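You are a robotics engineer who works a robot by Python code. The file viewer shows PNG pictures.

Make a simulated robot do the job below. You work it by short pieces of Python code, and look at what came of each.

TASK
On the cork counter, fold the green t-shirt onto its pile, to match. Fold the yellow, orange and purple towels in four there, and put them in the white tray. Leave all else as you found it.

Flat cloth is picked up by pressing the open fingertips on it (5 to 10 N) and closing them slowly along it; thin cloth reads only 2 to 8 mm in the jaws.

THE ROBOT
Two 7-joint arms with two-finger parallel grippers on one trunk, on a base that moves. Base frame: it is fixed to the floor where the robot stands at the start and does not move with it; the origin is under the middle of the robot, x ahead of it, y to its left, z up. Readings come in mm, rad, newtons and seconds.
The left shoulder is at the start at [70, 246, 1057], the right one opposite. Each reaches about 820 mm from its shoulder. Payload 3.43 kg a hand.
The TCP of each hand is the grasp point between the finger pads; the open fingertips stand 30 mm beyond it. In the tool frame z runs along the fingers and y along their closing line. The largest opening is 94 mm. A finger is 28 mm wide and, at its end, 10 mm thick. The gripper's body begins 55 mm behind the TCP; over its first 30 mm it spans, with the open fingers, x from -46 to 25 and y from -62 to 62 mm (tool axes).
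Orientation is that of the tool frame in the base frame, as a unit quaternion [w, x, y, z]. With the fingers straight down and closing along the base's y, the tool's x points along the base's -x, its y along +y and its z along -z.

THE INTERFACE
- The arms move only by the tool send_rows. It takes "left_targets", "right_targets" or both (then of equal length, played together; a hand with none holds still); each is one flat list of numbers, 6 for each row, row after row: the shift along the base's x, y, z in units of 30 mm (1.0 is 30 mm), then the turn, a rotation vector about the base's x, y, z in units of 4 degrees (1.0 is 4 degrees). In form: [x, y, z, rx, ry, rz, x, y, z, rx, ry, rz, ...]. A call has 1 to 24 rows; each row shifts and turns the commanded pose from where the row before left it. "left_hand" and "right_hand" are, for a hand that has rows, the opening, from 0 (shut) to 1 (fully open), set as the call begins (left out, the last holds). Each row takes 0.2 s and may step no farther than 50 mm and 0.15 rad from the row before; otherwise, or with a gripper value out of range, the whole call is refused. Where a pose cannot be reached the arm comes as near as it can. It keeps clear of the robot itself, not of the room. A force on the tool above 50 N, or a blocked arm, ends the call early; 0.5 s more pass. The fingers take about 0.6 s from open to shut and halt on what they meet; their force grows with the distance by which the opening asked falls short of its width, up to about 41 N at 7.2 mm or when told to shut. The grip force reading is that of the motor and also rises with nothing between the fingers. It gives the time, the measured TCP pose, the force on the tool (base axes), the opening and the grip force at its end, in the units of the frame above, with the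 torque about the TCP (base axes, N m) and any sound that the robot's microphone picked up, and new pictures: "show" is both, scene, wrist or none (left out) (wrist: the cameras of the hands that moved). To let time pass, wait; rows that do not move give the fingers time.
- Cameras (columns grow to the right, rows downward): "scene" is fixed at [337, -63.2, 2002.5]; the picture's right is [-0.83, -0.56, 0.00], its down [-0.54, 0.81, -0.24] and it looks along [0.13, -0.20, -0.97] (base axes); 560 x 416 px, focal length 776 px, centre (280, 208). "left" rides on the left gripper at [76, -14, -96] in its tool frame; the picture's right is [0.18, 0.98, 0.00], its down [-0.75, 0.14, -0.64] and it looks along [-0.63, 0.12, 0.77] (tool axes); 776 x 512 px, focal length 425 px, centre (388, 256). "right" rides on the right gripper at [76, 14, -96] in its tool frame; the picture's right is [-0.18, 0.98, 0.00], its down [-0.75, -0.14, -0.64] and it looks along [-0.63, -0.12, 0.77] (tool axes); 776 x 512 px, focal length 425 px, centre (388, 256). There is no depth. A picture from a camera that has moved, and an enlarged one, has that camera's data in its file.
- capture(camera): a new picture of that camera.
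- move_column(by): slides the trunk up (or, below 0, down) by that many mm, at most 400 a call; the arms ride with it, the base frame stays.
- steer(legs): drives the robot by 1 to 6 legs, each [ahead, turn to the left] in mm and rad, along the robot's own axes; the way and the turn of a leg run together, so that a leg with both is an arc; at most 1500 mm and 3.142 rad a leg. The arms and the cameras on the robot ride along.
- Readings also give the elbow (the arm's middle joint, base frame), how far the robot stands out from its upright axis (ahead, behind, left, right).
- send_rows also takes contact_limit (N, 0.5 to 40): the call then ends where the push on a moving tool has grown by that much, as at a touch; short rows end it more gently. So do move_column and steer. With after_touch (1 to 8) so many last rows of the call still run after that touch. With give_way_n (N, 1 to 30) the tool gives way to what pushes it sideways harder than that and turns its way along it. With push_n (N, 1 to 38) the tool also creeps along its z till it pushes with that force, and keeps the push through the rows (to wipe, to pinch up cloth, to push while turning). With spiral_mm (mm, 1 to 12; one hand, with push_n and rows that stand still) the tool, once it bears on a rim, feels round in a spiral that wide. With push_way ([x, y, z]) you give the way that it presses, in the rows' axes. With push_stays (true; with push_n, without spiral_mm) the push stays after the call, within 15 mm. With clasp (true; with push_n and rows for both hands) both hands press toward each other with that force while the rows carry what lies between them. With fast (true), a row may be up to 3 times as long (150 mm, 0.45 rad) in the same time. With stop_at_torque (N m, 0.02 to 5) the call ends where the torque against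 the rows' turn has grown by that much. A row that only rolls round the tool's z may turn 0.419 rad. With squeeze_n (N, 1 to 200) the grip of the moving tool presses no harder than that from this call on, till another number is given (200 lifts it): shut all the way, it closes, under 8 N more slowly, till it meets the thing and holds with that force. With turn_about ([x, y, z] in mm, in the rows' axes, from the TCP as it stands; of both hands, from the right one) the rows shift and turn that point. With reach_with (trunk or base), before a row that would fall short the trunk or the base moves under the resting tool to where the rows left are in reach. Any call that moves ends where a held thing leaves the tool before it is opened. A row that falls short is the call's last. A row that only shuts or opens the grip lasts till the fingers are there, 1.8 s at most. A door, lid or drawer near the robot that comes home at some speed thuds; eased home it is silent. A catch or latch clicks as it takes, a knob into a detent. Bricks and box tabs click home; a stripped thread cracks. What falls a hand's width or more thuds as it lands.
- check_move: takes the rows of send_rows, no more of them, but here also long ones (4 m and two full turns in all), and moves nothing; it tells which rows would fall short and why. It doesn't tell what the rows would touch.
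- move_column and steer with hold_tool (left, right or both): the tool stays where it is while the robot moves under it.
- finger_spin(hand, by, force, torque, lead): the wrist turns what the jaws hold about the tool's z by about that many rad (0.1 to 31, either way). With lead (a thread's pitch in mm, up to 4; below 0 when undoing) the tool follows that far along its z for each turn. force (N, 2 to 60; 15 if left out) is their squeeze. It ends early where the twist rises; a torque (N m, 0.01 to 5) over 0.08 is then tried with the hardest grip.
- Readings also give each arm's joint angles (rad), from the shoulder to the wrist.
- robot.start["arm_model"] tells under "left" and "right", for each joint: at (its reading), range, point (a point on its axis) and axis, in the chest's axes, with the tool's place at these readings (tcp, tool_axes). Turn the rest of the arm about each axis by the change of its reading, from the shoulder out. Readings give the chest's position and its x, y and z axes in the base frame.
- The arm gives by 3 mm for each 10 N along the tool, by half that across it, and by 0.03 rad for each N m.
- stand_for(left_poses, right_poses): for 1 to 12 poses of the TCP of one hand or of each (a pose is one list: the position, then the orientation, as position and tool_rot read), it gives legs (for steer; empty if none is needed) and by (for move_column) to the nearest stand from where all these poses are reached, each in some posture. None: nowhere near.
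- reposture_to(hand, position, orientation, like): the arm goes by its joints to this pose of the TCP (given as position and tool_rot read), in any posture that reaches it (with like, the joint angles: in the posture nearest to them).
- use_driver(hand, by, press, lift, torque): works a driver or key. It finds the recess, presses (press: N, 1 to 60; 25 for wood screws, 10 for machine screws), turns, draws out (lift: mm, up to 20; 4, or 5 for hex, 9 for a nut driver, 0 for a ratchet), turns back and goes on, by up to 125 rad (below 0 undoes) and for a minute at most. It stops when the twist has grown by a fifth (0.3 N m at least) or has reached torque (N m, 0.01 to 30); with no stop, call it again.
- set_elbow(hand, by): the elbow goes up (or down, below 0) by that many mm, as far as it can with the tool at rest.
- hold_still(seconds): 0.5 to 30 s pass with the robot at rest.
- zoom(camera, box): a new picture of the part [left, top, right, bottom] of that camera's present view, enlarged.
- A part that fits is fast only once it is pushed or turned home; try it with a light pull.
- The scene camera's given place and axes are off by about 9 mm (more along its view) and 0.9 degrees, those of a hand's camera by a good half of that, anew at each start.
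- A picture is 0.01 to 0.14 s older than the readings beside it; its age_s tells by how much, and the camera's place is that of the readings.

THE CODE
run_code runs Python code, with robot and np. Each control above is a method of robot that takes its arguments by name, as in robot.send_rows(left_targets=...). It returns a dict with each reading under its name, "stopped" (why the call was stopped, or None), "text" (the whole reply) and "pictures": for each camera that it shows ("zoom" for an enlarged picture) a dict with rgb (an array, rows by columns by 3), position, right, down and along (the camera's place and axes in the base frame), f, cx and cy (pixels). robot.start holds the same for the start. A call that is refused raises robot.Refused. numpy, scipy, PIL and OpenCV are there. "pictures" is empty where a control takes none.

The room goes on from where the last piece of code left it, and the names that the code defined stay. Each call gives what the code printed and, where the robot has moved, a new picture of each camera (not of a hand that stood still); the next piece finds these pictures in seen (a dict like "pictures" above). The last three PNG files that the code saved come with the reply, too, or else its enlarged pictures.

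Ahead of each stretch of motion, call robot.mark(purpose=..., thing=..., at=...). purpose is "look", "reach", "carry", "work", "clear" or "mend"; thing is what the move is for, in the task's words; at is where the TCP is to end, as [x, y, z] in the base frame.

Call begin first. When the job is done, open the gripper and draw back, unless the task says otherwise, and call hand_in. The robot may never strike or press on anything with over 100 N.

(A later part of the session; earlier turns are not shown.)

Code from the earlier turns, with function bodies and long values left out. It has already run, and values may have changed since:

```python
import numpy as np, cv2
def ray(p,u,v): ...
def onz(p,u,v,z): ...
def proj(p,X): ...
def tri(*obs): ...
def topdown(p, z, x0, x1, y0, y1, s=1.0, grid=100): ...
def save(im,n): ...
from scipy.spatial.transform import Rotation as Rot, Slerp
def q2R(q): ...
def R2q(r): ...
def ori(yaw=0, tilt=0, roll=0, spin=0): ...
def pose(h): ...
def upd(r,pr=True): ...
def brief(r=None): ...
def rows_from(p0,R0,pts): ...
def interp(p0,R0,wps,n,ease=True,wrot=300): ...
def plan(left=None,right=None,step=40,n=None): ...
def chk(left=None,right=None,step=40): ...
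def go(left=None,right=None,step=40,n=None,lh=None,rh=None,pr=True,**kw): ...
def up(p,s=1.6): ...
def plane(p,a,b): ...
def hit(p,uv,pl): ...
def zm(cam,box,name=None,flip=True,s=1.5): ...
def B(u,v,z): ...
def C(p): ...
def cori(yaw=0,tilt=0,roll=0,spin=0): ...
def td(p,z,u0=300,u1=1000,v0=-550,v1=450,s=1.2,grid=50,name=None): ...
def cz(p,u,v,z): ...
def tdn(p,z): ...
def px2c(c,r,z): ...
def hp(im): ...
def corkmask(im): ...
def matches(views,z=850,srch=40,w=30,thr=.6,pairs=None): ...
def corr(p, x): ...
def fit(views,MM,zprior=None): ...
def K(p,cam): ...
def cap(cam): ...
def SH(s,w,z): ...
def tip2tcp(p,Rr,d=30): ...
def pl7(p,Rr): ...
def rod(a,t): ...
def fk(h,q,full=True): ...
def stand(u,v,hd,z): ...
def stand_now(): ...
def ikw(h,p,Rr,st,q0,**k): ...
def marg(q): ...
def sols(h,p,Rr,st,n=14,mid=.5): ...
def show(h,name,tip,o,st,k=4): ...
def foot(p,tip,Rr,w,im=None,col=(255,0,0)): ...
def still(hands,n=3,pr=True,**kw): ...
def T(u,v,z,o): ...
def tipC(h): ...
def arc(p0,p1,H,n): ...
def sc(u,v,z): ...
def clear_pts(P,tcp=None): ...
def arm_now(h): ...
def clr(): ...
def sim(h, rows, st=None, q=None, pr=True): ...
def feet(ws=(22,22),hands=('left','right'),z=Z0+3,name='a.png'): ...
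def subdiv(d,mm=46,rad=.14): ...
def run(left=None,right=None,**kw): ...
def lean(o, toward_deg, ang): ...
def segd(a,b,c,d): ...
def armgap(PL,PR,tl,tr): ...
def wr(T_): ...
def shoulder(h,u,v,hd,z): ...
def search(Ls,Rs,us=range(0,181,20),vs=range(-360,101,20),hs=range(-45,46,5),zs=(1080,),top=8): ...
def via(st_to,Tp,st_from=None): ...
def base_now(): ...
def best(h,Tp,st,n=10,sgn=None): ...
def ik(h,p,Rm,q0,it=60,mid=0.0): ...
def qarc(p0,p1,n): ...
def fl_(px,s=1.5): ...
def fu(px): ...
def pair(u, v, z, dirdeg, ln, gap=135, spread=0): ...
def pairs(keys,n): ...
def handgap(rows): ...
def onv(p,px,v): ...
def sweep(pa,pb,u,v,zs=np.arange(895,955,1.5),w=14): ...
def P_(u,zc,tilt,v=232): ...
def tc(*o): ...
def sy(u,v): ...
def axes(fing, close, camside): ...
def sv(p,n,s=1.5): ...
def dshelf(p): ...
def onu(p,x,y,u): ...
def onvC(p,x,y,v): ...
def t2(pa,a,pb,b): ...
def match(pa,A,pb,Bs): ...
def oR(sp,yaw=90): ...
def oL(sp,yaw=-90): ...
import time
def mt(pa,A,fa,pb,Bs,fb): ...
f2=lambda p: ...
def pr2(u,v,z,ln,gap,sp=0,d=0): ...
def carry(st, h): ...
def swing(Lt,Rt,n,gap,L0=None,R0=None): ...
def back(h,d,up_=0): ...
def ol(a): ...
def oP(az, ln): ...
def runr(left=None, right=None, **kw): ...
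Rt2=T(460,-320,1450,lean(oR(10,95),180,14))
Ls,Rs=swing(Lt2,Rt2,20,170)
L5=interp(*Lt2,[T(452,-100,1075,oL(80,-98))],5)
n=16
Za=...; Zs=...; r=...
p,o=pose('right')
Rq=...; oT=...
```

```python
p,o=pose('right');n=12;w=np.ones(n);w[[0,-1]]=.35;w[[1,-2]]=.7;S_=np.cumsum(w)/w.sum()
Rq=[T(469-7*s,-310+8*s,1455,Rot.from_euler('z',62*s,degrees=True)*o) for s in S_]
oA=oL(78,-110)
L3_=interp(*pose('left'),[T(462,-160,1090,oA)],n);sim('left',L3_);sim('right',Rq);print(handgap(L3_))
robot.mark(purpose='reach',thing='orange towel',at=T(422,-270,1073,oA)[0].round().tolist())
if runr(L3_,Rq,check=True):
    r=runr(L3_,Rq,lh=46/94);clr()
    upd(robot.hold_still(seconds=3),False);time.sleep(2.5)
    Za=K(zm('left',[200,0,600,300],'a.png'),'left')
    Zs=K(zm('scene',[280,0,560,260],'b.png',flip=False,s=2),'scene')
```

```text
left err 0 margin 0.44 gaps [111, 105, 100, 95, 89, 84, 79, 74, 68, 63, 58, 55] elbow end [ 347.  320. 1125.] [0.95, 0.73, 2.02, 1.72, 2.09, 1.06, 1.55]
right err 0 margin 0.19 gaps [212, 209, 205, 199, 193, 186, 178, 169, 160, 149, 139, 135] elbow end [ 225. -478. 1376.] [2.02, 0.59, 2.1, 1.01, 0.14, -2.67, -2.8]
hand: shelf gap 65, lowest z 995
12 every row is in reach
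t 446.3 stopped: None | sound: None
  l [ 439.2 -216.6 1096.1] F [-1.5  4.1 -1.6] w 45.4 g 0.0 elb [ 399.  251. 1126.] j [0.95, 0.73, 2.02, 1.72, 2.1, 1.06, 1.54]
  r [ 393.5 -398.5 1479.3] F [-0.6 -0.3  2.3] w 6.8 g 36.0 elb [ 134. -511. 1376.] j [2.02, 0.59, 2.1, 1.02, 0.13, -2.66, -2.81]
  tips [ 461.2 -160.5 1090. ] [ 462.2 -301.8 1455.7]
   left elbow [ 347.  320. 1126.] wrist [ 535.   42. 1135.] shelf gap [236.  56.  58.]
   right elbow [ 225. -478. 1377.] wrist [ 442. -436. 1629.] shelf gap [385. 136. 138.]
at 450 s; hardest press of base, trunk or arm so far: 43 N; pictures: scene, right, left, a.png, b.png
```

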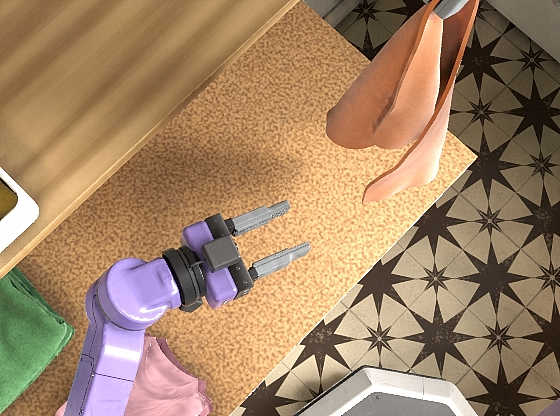

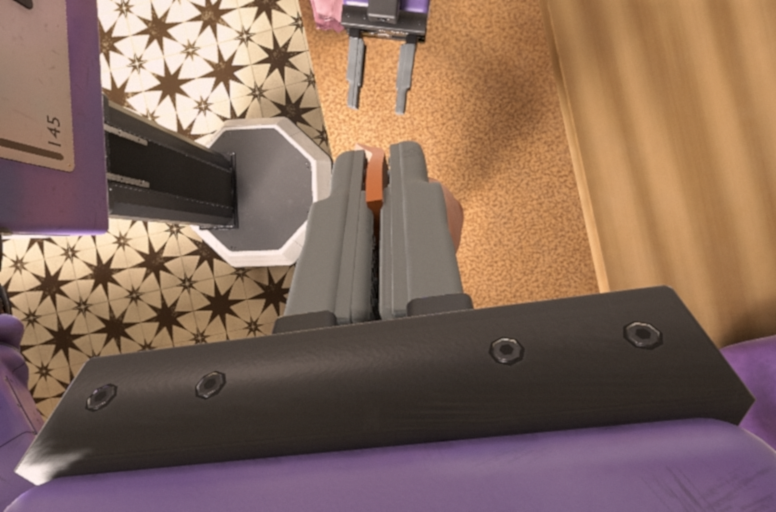

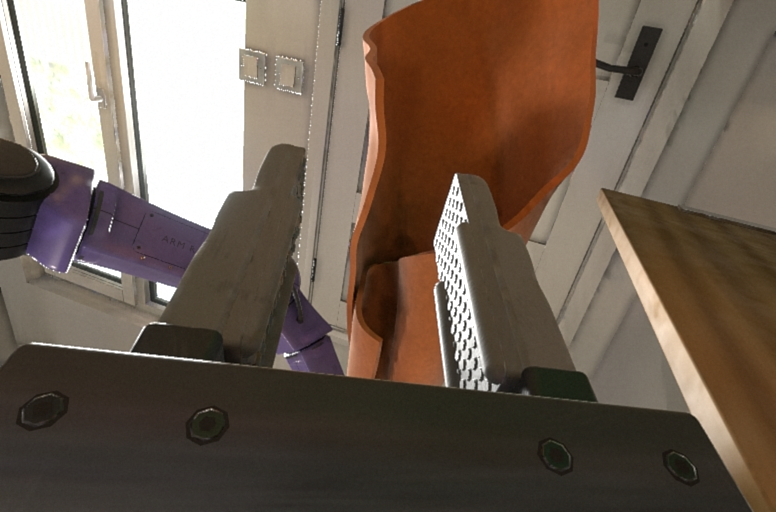

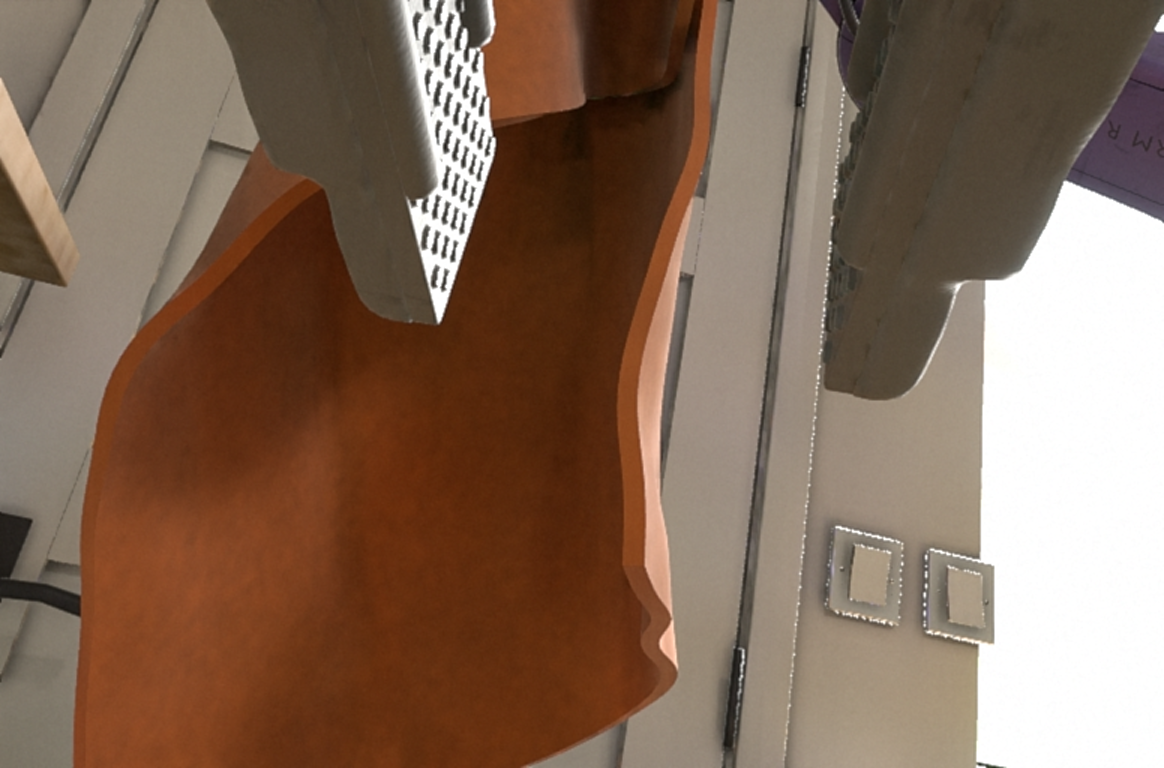

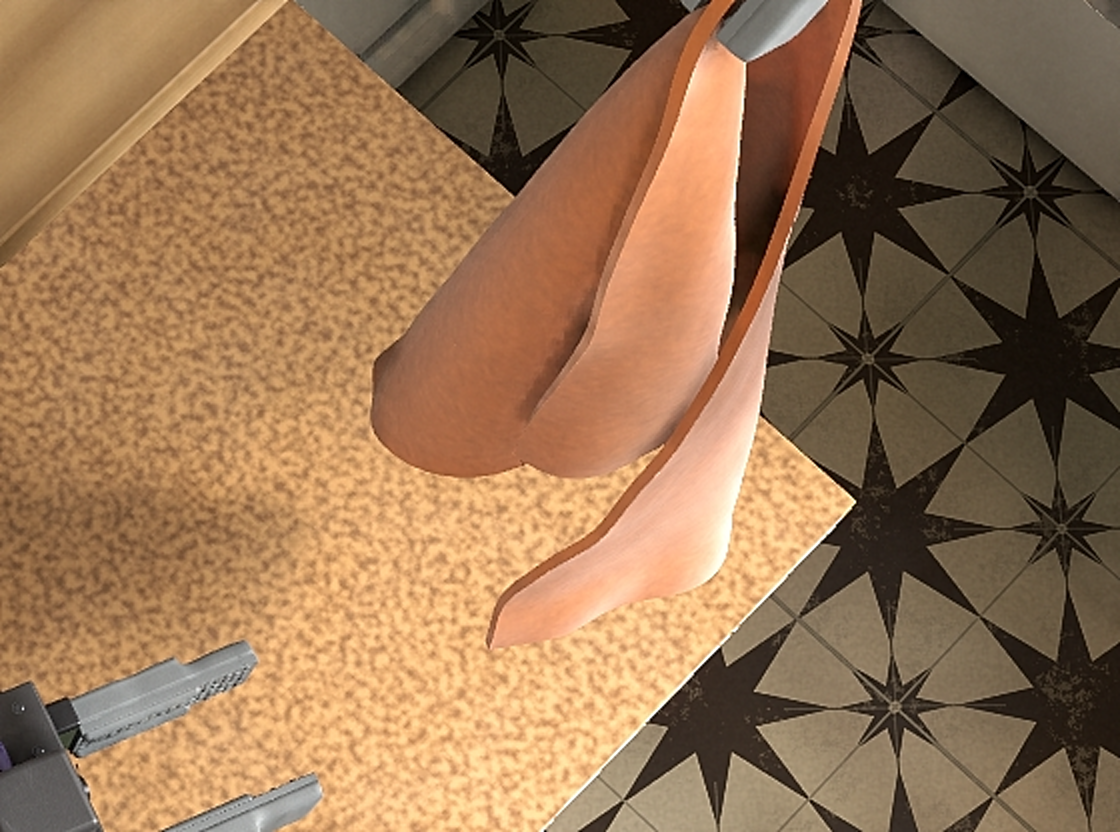

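```python
m=mt(Za,[(634,568)],fl_,Zs,[(492,647)],f2);print(m)
print('side',mt(Za,[(655,600),(660,620),(650,640)],fl_,Zs,[(492,647),(560,638),(620,605),(690,592)],f2))
print('top',mt(Za,[(633,490),(627,400),(650,290)],fl_,Zs,[(492,647),(503,600),(550,565),(600,538),(650,470)],f2))
c1=np.array(m[0][0]);oA=oL(79,-112);f=C(oA.apply([0,0,1]));upv=-C(oA.apply([1,0,0]))
tp=c1+26*f+15*upv;print(tp)
G=T(*tp,oA)
L4_=interp(*pose('left'),[(G[0]-oA.apply([0,0,55]),oA),G],6);sim('left',L4_)
robot.mark(purpose='reach',thing='orange towel',at=G[0].round().tolist())
if m[0][1]<3 and runr(L4_,check=True):
    r=runr(L4_);Za=K(zm('left',[250,60,540,280],'a.png'),'left')
```

```text
[([427.0, -248.0, 1063.0], 0.6)]
side [([419.0, -259.0, 1059.0], 0.1), ([415.0, -265.0, 1056.0], 0.0), ([417.0, -264.0, 1052.0], 0.1)]
top [([429.0, -251.0, 1077.0], 0.1), ([432.0, -255.0, 1096.0], 0.1), ([420.0, -292.0, 1134.0], 0.1)]
[ 416.4 -274.3 1072.8]
left err 0 margin 0.56 gaps [60, 67, 74, 83, 93, 99] elbow end [ 368.  236. 1106.] [0.98, 0.43, 1.91, 1.61, 2.01, 0.87, 1.67]
6 every row is in reach
t 451.4 stopped: None | sound: None
  l [ 375.3 -321.5 1078.5] F [-1.4  3.8 -1.5] w 45.4 g 0.1 elb [ 406.  164. 1108.] j [0.99, 0.43, 1.9, 1.61, 2.02, 0.86, 1.67]
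  r [ 393.5 -398.4 1479.3] F [-0.2 -0.2  2.4] w 6.8 g 36.0 elb [ 134. -511. 1376.] j [2.02, 0.59, 2.11, 1.02, 0.13, -2.66, -2.81]
  tips [ 416.6 -275.  1072.6] [ 462.2 -301.7 1455.7]
at 452 s; hardest press of base, trunk or arm so far: 43 N; pictures: scene, left, a.png
```

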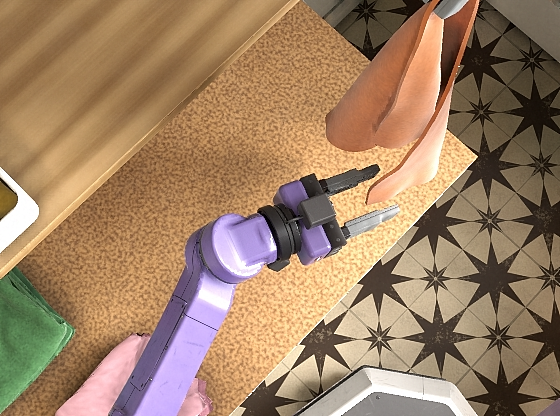

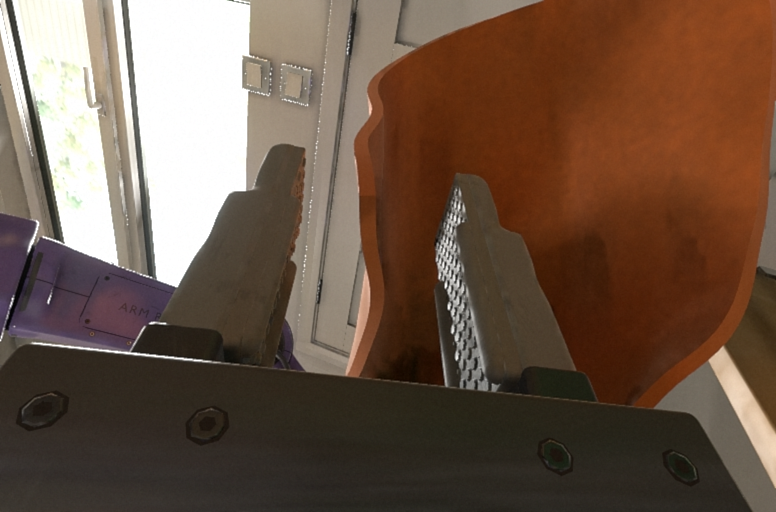

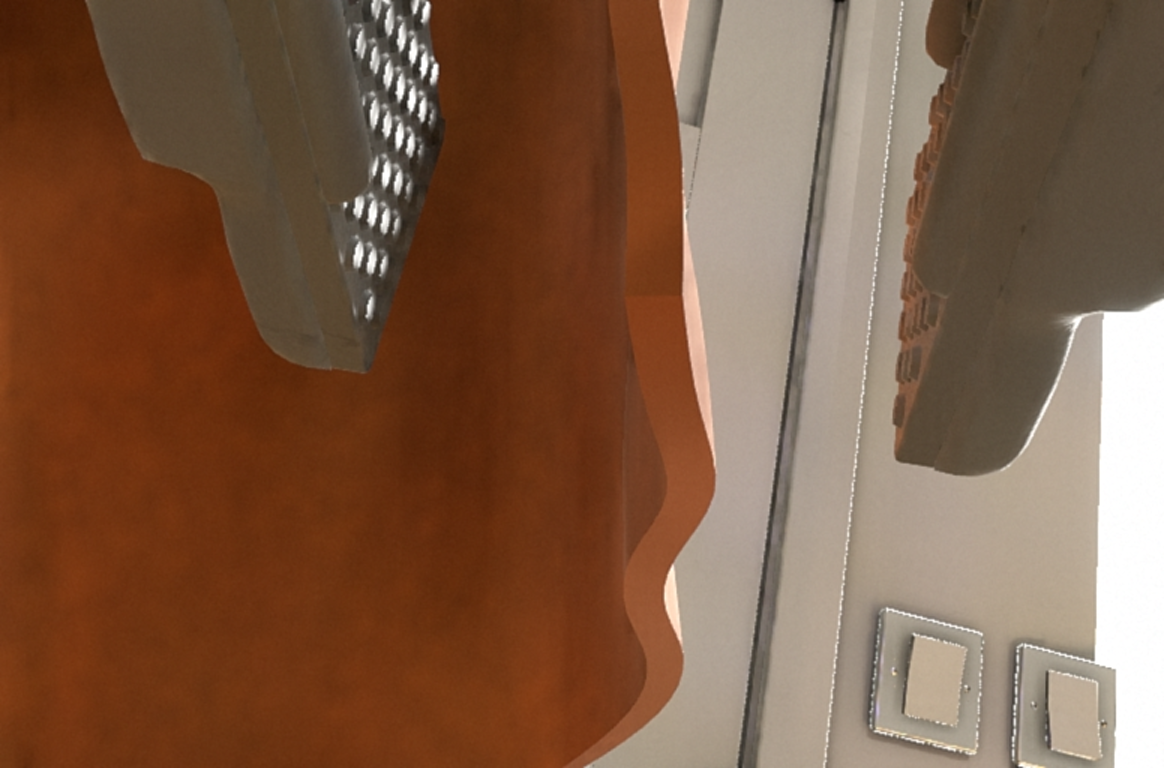

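```python
r=still(['left'],3,left_hand=0,squeeze_n=32)
Lt,Rt=pr2(430,-205,1200,10,400,3)
n=24;Ls,Rs=swing(Lt,Rt,n,25)
o0_=pose('right')[1];sl=Slerp([0,.5,1],Rot.concatenate([o0_,lean(cori(178),215,24),Rt[1]]))
w=np.ones(n);w[0]=w[-1]=.55;S_=np.minimum(np.cumsum(w)/w.sum(),1)
Rs=[T(*C(a[0]+a[1].apply([0,0,30])),sl(s)) for a,s in zip(Rs,S_)]
ql=sim('left',Ls);qr=sim('right',Rs);print(handgap(Ls),handgap(Rs))
robot.mark(purpose='work',thing='orange towel',at=Lt[0].round().tolist())
if runr(Ls,Rs,check=True):
    r=runr(Ls,Rs);clr();time.sleep(2)
    Zs=K(zm('scene',[170,40,520,340],'b.png',flip=False,s=2),'scene')
```

```text
t 457.4 stopped: None | sound: None
  l [ 375.3 -320.7 1078.6] F [-1.5  3.6 -1.1] w 5.8 g 38.7 elb [ 406.  165. 1108.] j [0.99, 0.43, 1.9, 1.61, 2.02, 0.86, 1.67]
  r [ 393.4 -398.6 1479.3] F [-0.5 -0.2  2.2] w 6.8 g 36.2 elb [ 134. -511. 1376.] j [2.02, 0.59, 2.11, 1.02, 0.13, -2.66, -2.81]
left err 0 margin 0.26 gaps [100, 102, 104, 106, 110, 113, 118, 123, 128, 134, 140, 147, 154, 159, 163, 169, 175, 181, 189, 196, 204, 213, 222, 227] elbow end [ 345.  335. 1362.] [2.09, 0.81, 1.55, 2.1, 1.24, 1.99, 2.4]
right err 0 margin 0.24 gaps [142, 154, 165, 176, 186, 195, 204, 211, 217, 222, 227, 230, 235, 240, 245, 249, 253, 257, 260, 255, 247, 239, 231, 227] elbow end [ 111. -572. 1318.] [2.07, 1.16, 1.48, 1.9, -0.62, -2.05, -0.3]
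hand: shelf gap 112, lowest z 996 hand: shelf gap 134, lowest z 1271
24 every row is in reach
t 463.0 stopped: None | sound: None
  l [ 417.3  -80.9 1229.9] F [-0.1  0.1 -0.7] w 5.8 g 38.6 elb [ 400.  266. 1361.] j [2.09, 0.81, 1.56, 2.1, 1.24, 2.0, 2.39]
  r [ 343.8 -476.9 1228.7] F [ 1.3 -1.4  0.8] w 6.9 g 36.1 elb [   4. -582. 1317.] j [2.08, 1.16, 1.46, 1.9, -0.63, -2.05, -0.31]
  tips [ 430.2   -5.1 1200.4] [ 430.3 -404.8 1199.2]
   left elbow [ 345.  335. 1361.] wrist [ 392.    7. 1417.] shelf gap [270. 266. 228.]
   right elbow [ 110. -572. 1318.] wrist [ 391. -415. 1416.] shelf gap [478. 266. 228.]
at 465 s; hardest press of base, trunk or arm so far: 43 N; pictures: scene, right, left, b.png
```

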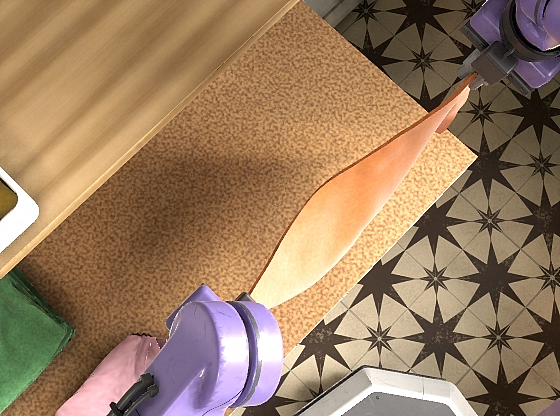

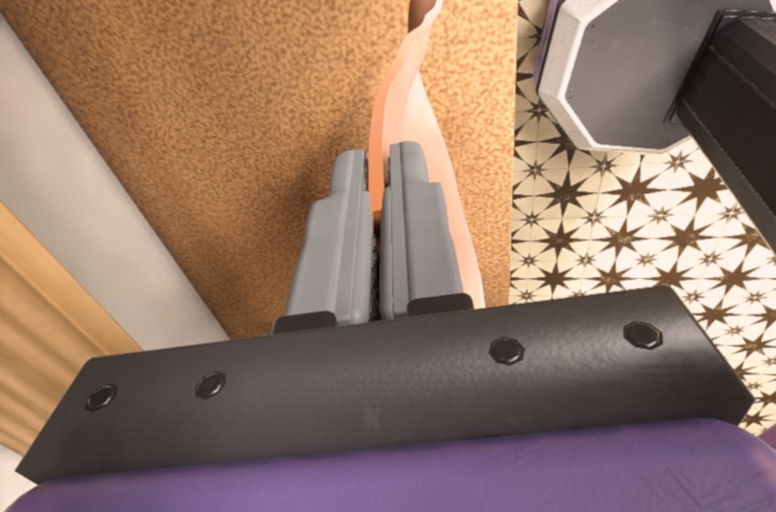

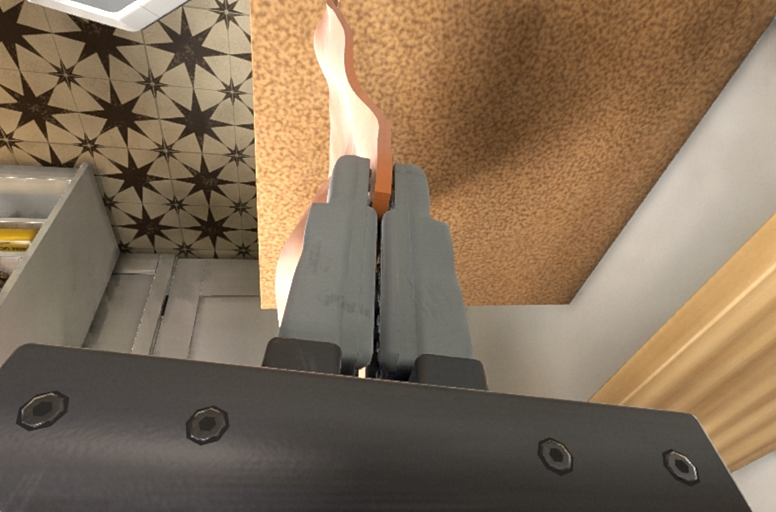

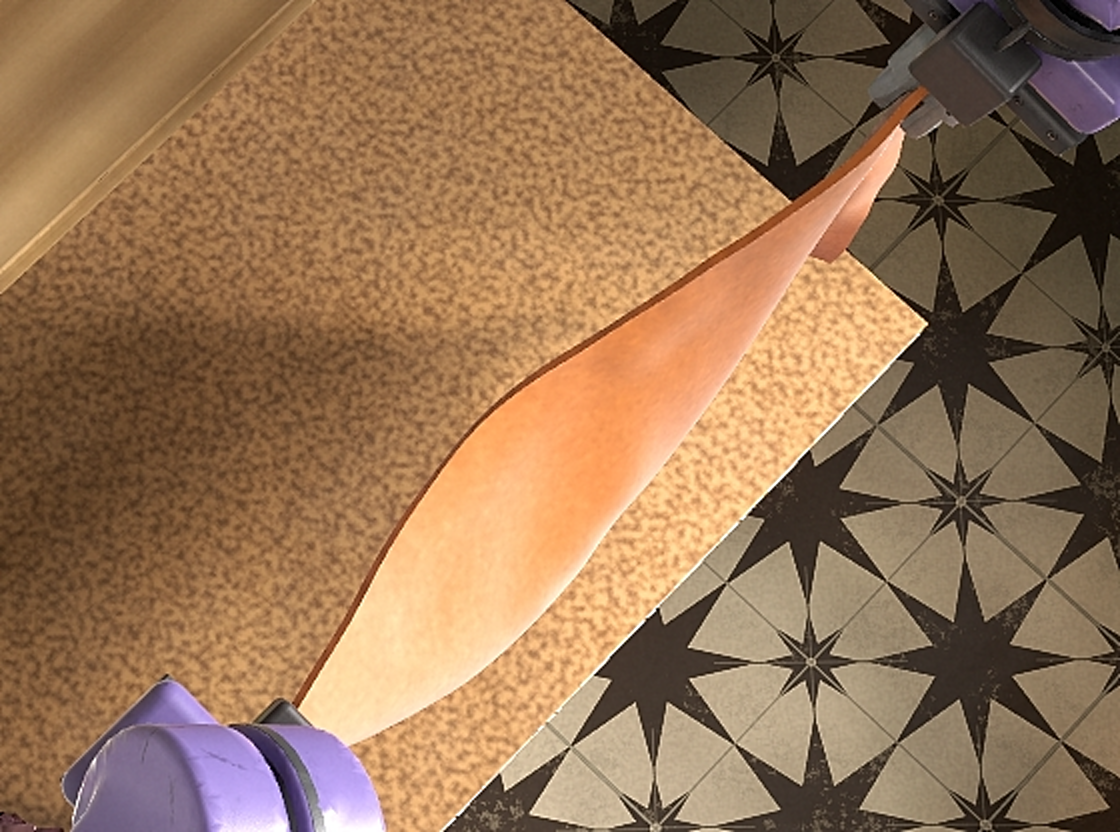

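```python
keys=[(430,-205,1200,0,10,400,3),(425,-205,1150,0,10,421,0)]
Lf,Rf=pairs(keys,4)
robot.mark(purpose='work',thing='orange towel',at=pr2(640,-205,950,36,424)[0][0].round().tolist())
r=runr(Lf,Rf);time.sleep(1)
Zs=K(zm('scene',[170,40,520,340],'b.png',flip=False,s=2),'scene')
```

```text
t 466.7 stopped: None | sound: None
  l [ 413.5  -71.3 1179.6] F [-0.2 -1.  -0.3] w 5.8 g 38.2 elb [ 405.  270. 1344.] j [2.03, 0.83, 1.49, 2.19, 1.17, 1.94, 2.48]
  r [ 336.2 -485.1 1180.2] F [-0.2 -0.2  0.5] w 6.9 g 36.4 elb [  -8. -587. 1301.] j [2.02, 1.22, 1.42, 1.99, -0.78, -1.95, -0.34]
  tips [ 424.7    5.1 1150. ] [ 424.3 -415.6 1150.7]
at 468 s; hardest press of base, trunk or arm so far: 43 N; pictures: scene, right, left, b.png
```

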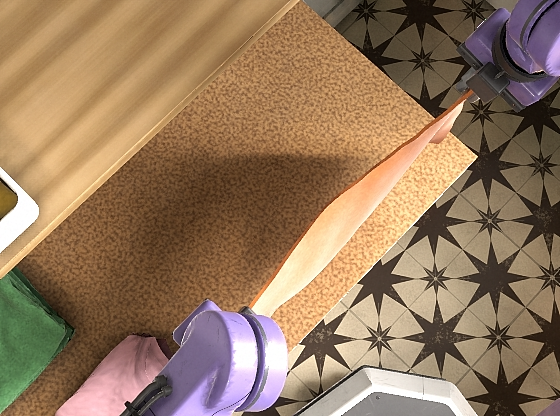

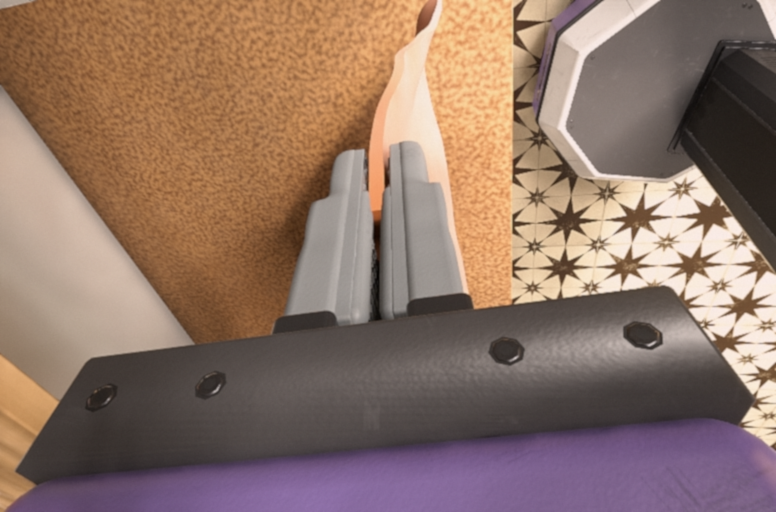

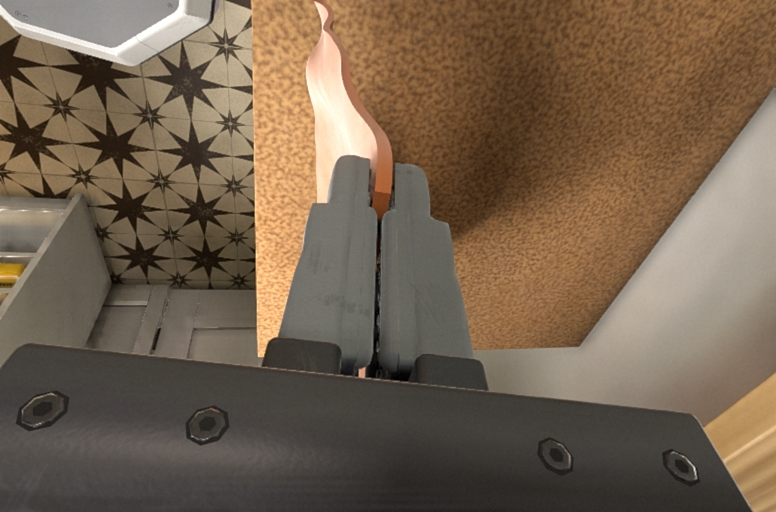

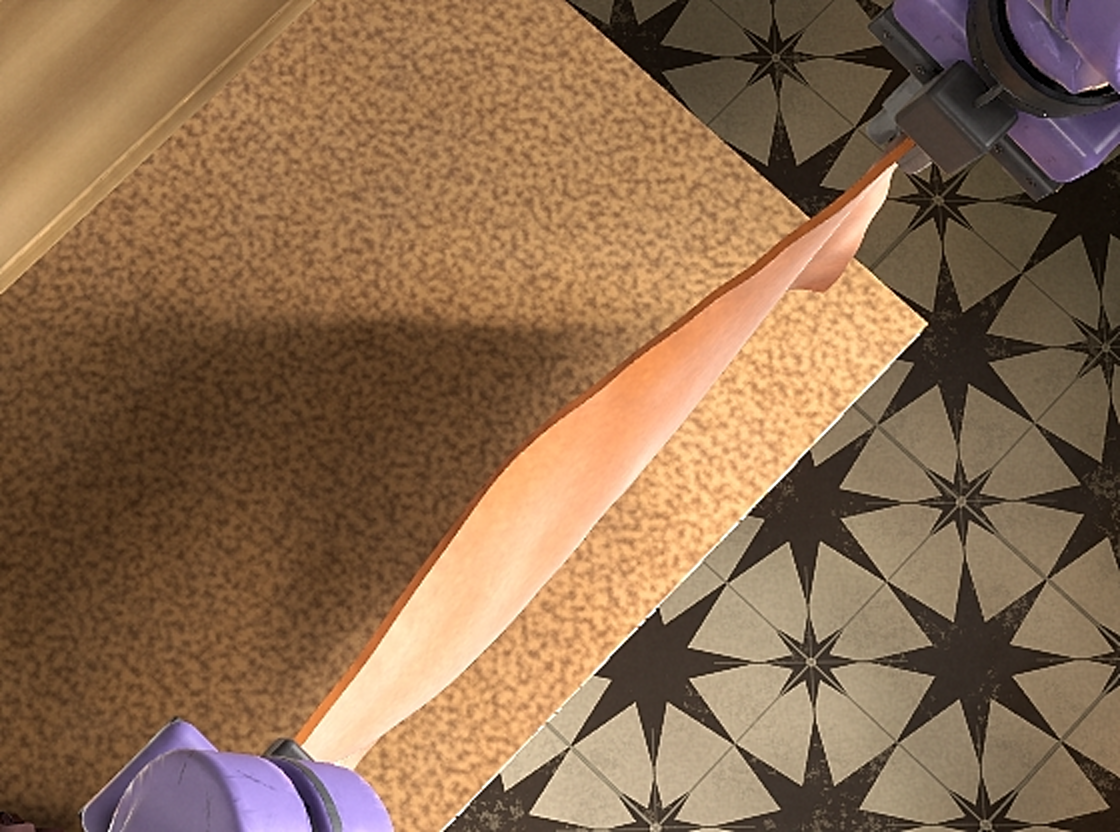

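```python
g=430
keys=[(425,-205,1150,0,10,421,0),(434,-205,1105,0,12,428,0),(485,-205,1048,0,20,g,0),(565,-205,992,0,30,g,0),(640,-205,950,0,36,g,0)]
Lf,Rf=pairs(keys,11);sim('left',Lf);sim('right',Rf)
if runr(Lf,Rf,check=True):
    r=runr(Lf,Rf);clr()
    S=cap('scene');td(S,864,340,760,-480,80,2,50,'a.png')
```

```text
left err 0 margin 0.25 gaps [200, 188, 172, 159, 145, 129, 115, 103, 91, 83, 80] elbow end [ 389.  300. 1245.] [1.59, 0.69, 1.2, 1.76, 0.47, 1.31, 2.75]
right err 0 margin 0.49 gaps [200, 188, 172, 159, 145, 129, 115, 103, 91, 83, 80] elbow end [ 208. -530. 1223.] [1.47, 0.83, 1.36, 1.44, -1.76, -0.86, -0.69]
11 every row is in reach
t 475.2 stopped: None | sound: None
  l [ 614.1 -103.7  974.1] F [-0.7  0.  -1.2] w 5.8 g 38.2 elb [ 437.  224. 1242.] j [1.58, 0.69, 1.22, 1.76, 0.46, 1.33, 2.74]
  r [ 535.6 -526.4  973.9] F [-0.3 -0.4  0.6] w 6.9 g 36.6 elb [ 108. -559. 1222.] j [1.47, 0.83, 1.37, 1.44, -1.75, -0.87, -0.7]
  tips [640.4  10.2 949.9] [ 640.2 -419.9  949.6]
   left elbow [ 389.  300. 1242.] wrist [ 511.    9. 1128.] shelf gap [191.  81.  81.]
   right elbow [ 208. -530. 1222.] wrist [ 511. -420. 1128.] shelf gap [369.  81.  80.]
at 475 s; hardest press of base, trunk or arm so far: 43 N; pictures: scene, right, left, a.png
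```

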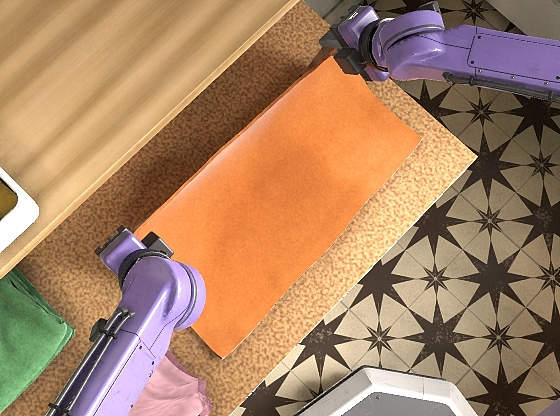

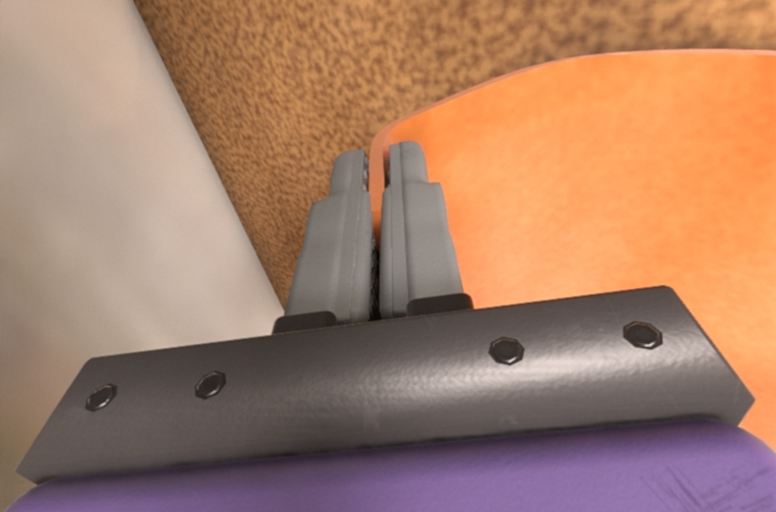

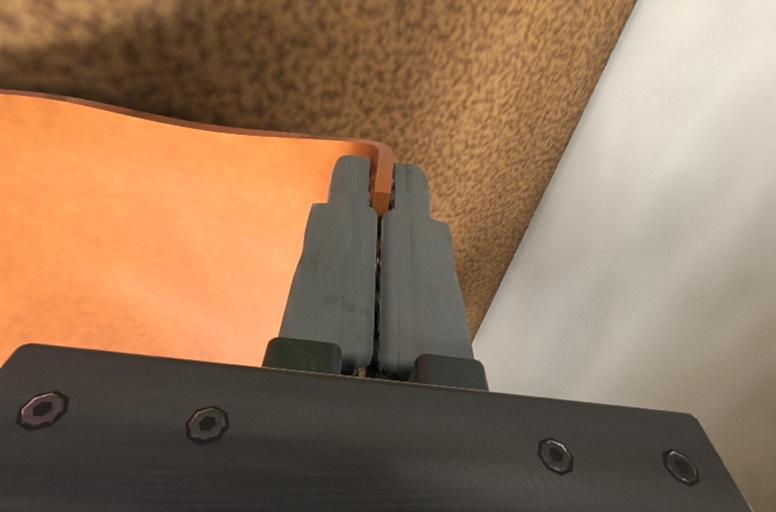

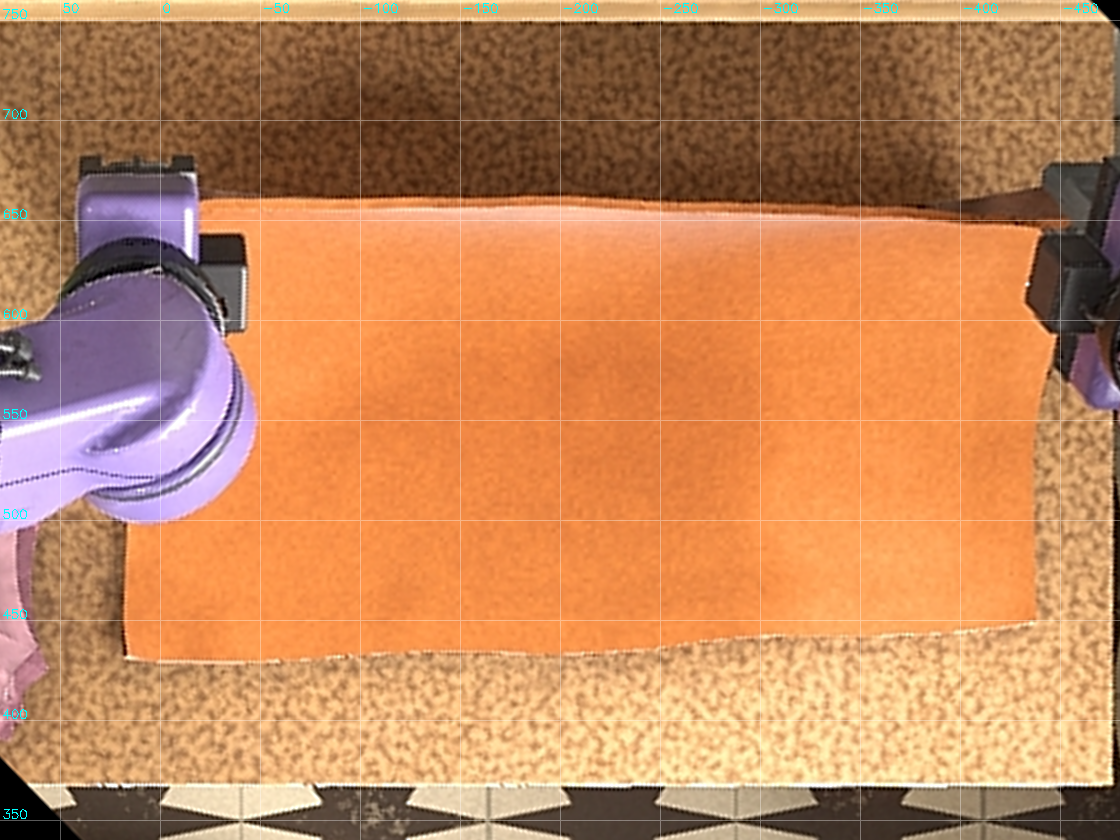

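```python
k2=[(640,-205,950,0,36,430,0),(595,-206,968,1,37,430,0),(548,-207.5,963,2,38,430,0),(502,-209,938,3,40,430,0),(474,-209.5,906,3.6,43,430,0),(469.5,-209.5,884,3.6,45,429,0)]
L2_,R2_=pairs(k2,10);sim('left',L2_);sim('right',R2_);print(handgap(L2_))
robot.mark(purpose='work',thing='orange towel',at=L2_[-1][0].round().tolist())
if runr(L2_,R2_,check=True):
    r=runr(L2_,R2_)
    S=cap('scene');td(S,868,340,700,-480,80,2,50,'a.png')
```

```text
left err 0 margin 0.24 gaps [89, 104, 125, 150, 177, 204, 217, 227, 240, 250] elbow end [ 336.  321. 1109.] [0.94, 0.74, 1.43, 2.21, -0.57, 2.0, 2.76]
right err 0 margin 0.24 gaps [87, 99, 117, 138, 162, 186, 211, 236, 260, 272] elbow end [  78. -583. 1206.] [1.21, 1.29, 1.32, 2.01, -2.62, -0.63, -0.22]
hand: shelf gap 81, lowest z 900
10 every row is in reach
t 477.7 stopped: None | sound: None
  l [428.4 -76.2 904.9] F [-0.6  1.  -1.1] w 5.8 g 38.1 elb [ 400.  248. 1126.] j [1.04, 0.73, 1.33, 2.21, -0.52, 1.98, 2.84]
  r [ 376.4 -502.   905. ] F [-0.3 -1.2  1.8] w 6.8 g 36.3 elb [ -30.  -588.1 1206. ] j [1.21, 1.29, 1.32, 2.0, -2.62, -0.63, -0.22]
  tips [456.4   4.3 883.8] [ 482.7 -423.7  883.8]
at 478 s; hardest press of base, trunk or arm so far: 43 N; pictures: scene, right, left, a.png
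```

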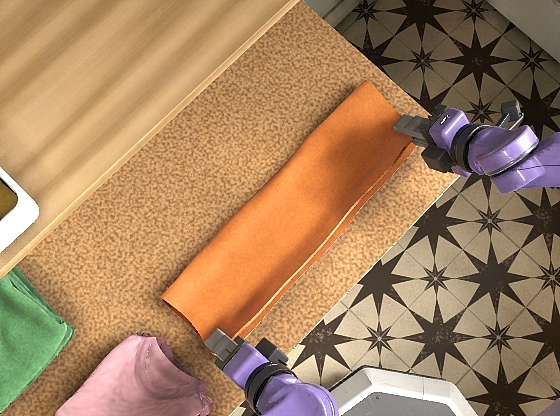

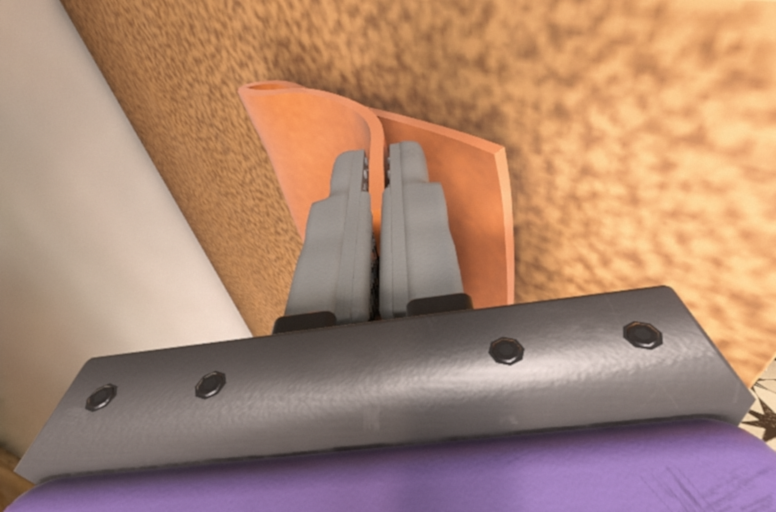

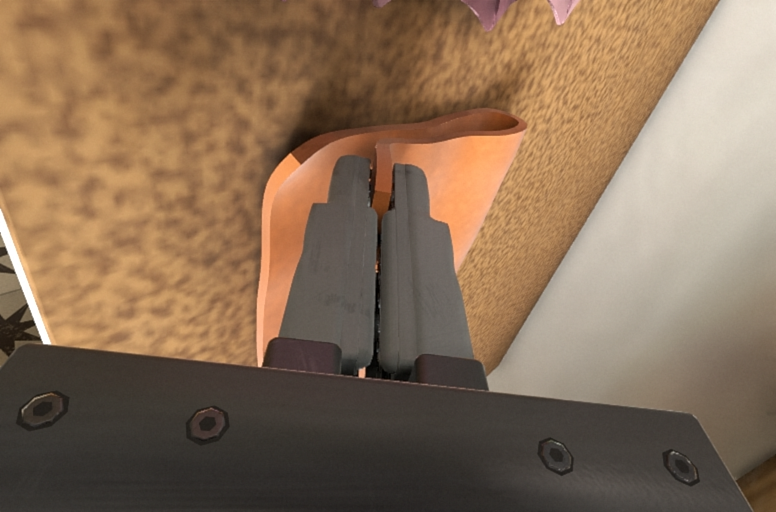

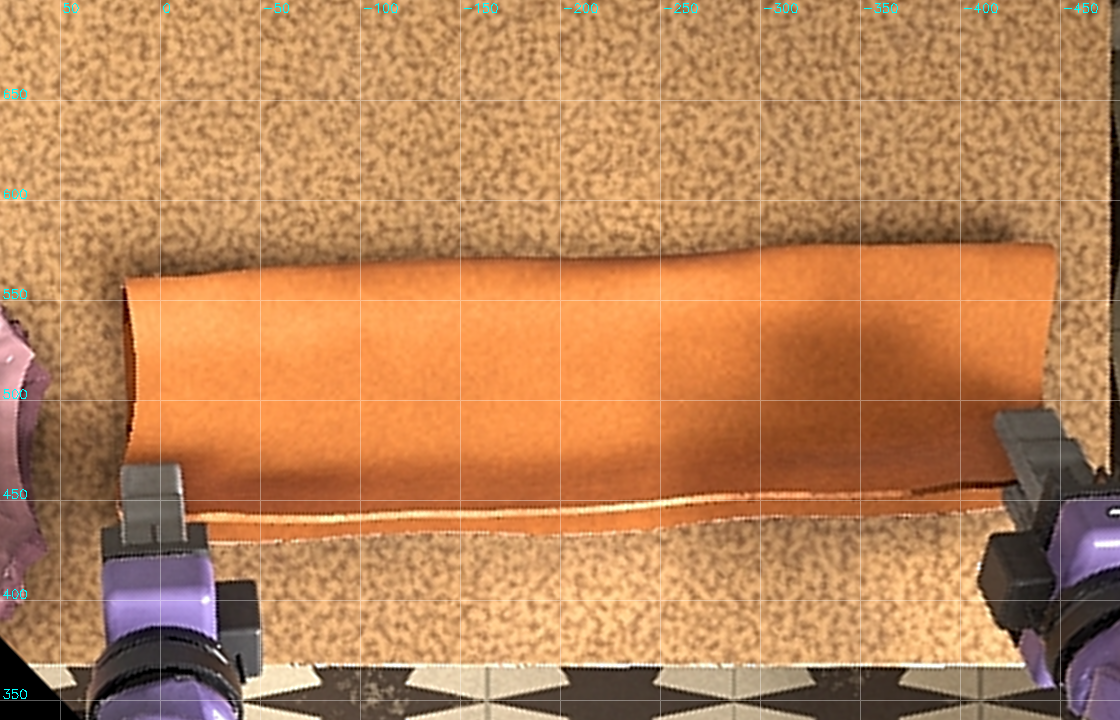

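```python
Rb=back('right',50,8);Lb=back('left',45,8)
robot.mark(purpose='clear',thing='orange towel',at=Rb[0].round().tolist())
still(['left','right'],1,left_hand=18/94,right_hand=18/94,pr=False)
r=runr(interp(*pose('left'),[Lb],2),interp(*pose('right'),[Rb],2),pr=False)
def oq(a,yaw=2): return lean(cori(yaw),90+yaw,a)
R4=interp(*pose('right'),[T(470,-300,950,lean(cori(55),180,25)),T(492,-12,915,oq(4.5))],15)
q=sim('right',R4);print(handgap(R4))
R5=interp(*R4[-1],[T(495,-12,864,oq(4.5)),T(497,-60,990,oq(-6)),T(503,-210,1043,oq(-20)),T(510,-360,960,oq(-35)),T(512,-385,897,oq(-38))],20);sim('right',R5,q=q)
L4=interp(*pose('left'),[T(415,60,990,lean(cori(-95),180,30)),T(440,200,1090,lean(cori(-140),130,15))],15);sim('left',L4);print(handgap(L4))
print(robot.check_move(left_targets=rows_from(*pose('left'),L4+[L4[-1]]*5),right_targets=rows_from(*pose('right'),R4+R5[:5]))['text'])
S=cap('scene');td(S,868,340,700,-480,80,2,50,'a.png')
```

```text
right err 0 margin 0.24 gaps [273, 259, 245, 231, 217, 202, 191, 182, 172, 158, 144, 130, 117, 103, 96] elbow end [ 316. -275. 1192.] [1.37, -0.16, 1.45, 1.1, -1.19, -1.78, 1.63]
hand: shelf gap 140, lowest z 947
right err 0 margin 0.2 gaps [102, 116, 102, 90, 84, 82, 81, 80, 80, 79, 77, 76, 73, 70, 69, 68, 71, 80, 97, 109] elbow end [ 188. -519. 1140.] [1.0, 0.79, 1.99, 1.11, -0.74, -1.68, 0.43]
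left err 85 margin 0.0 gaps [224, 232, 244, 237, 218, 204, 194, 188, 186, 187, 190, 191, 184, 177, 173] elbow end [ 161.  473. 1265.] [1.37, 1.73, 1.94, 2.37, 1.21, 1.69, 1.03]
hand: shelf gap 112, lowest z 952
left hand would fall short: row 3, 4, 5, 6, 7, 8, 9, 10, 11, 12, 13, 14, 15 (row 3: joint 4 at its end (1 is at the shoulder); short by 11.0 mm and 0.035 rad; another posture of the arm reaches the last pose; with reach_with the robot looks for a place from which the rows are in reach)
at 480 s; hardest press of base, trunk or arm so far: 43 N; pictures: scene, right, left, a.png
```

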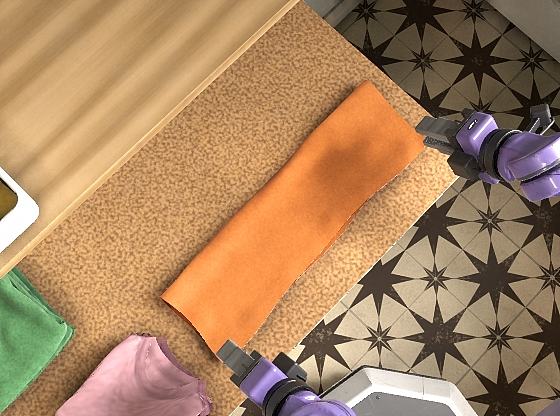

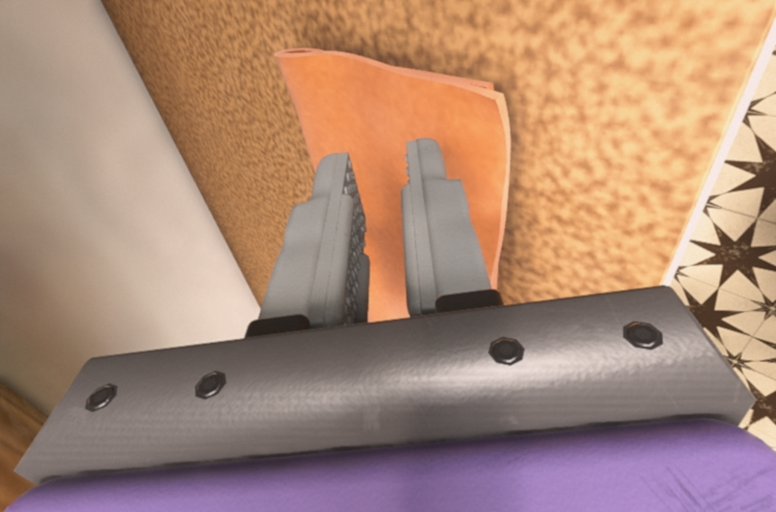

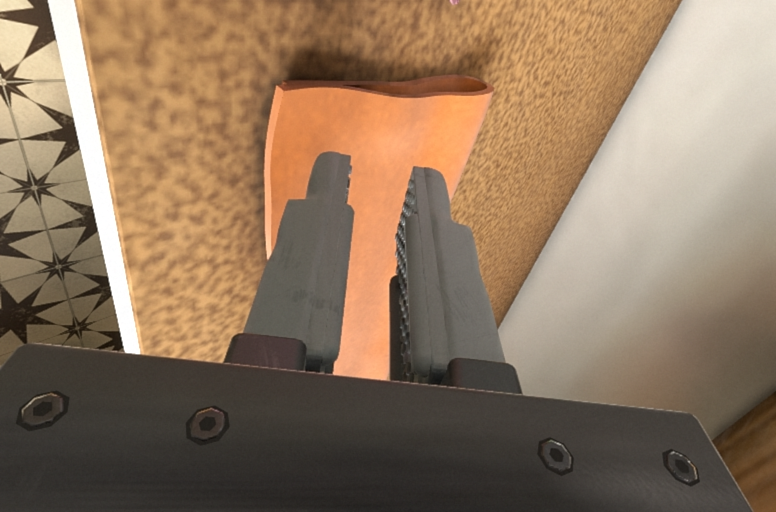

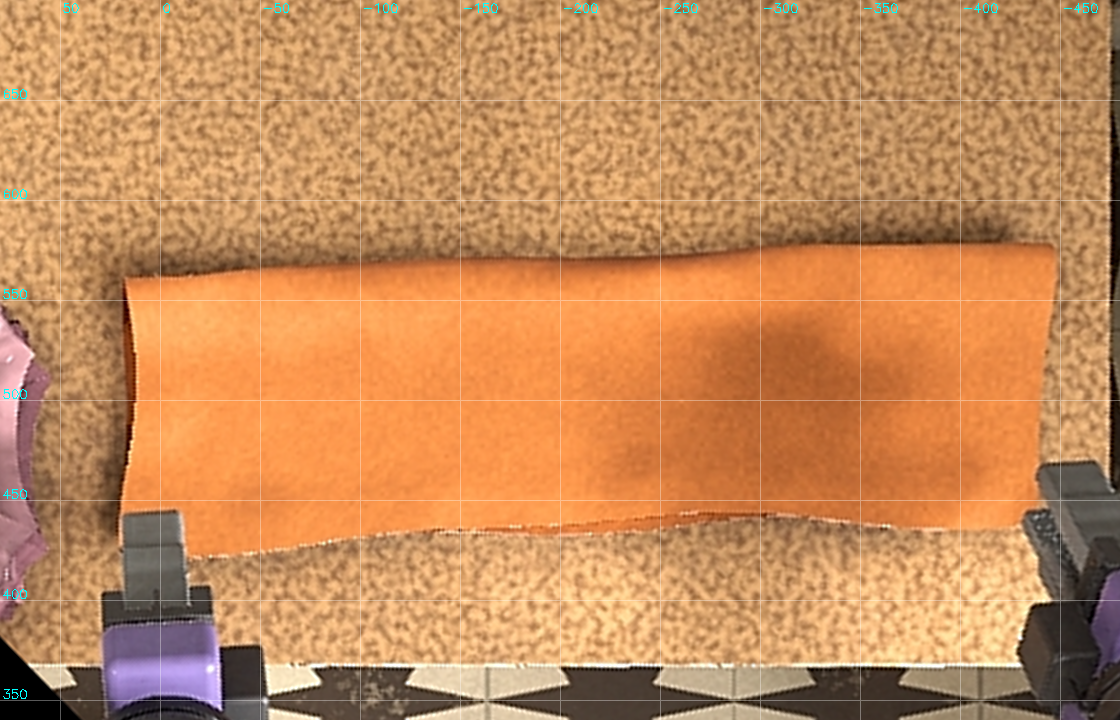

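```python
L4=interp(*pose('left'),[T(445,40,975,lean(cori(-95),180,25)),T(465,240,1040,lean(cori(-150),100,14))],15);sim('left',L4);print(handgap(L4))
robot.mark(purpose='reach',thing='orange towel',at=T(492,-12,864,oq(4.5))[0].round().tolist())
if runr(L4,R4,check=True):
    r=runr(L4,R4,rh=70/94,lh=62/94);clr()
    Rp=cap('right');im=foot(Rp,B(492,-14,864.5),oq(4.5),70);save(cv2.resize(np.ascontiguousarray(im[::-1,::-1]),None,fx=1.5,fy=1.5),'b.png')
```

```text
left err 0 margin 0.05 gaps [224, 231, 237, 220, 207, 199, 191, 183, 174, 165, 156, 147, 138, 129, 124] elbow end [ 172.  471. 1263.] [1.22, 1.69, 1.91, 2.15, 1.28, 1.63, 0.67]
hand: shelf gap 69, lowest z 951
15 every row is in reach
t 483.9 stopped: None | sound: None
  l [ 499.7  158.  1069.8] F [-0.8  0.3 -0.2] w 61.6 g 0.2 elb [ 253.  432. 1263.] j [1.24, 1.7, 1.89, 2.15, 1.29, 1.62, 0.67]
  r [481.3 -98.7 945.6] F [-0.4  0.3 -0.4] w 70.0 g 0.0 elb [ 261. -327. 1194.] j [1.38, -0.17, 1.45, 1.1, -1.19, -1.78, 1.63]
  tips [ 463.8  239.1 1040.7] [491.4 -11.8 915.7]
   left elbow [ 170.  471. 1263.] wrist [ 454.  293. 1254.] shelf gap [416. 132. 125.]
   right elbow [ 316. -275. 1195.] wrist [ 490.    6. 1136.] shelf gap [261.  98. 100.]
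at 484 s; hardest press of base, trunk or arm so far: 43 N; pictures: scene, right, left, b.png
```

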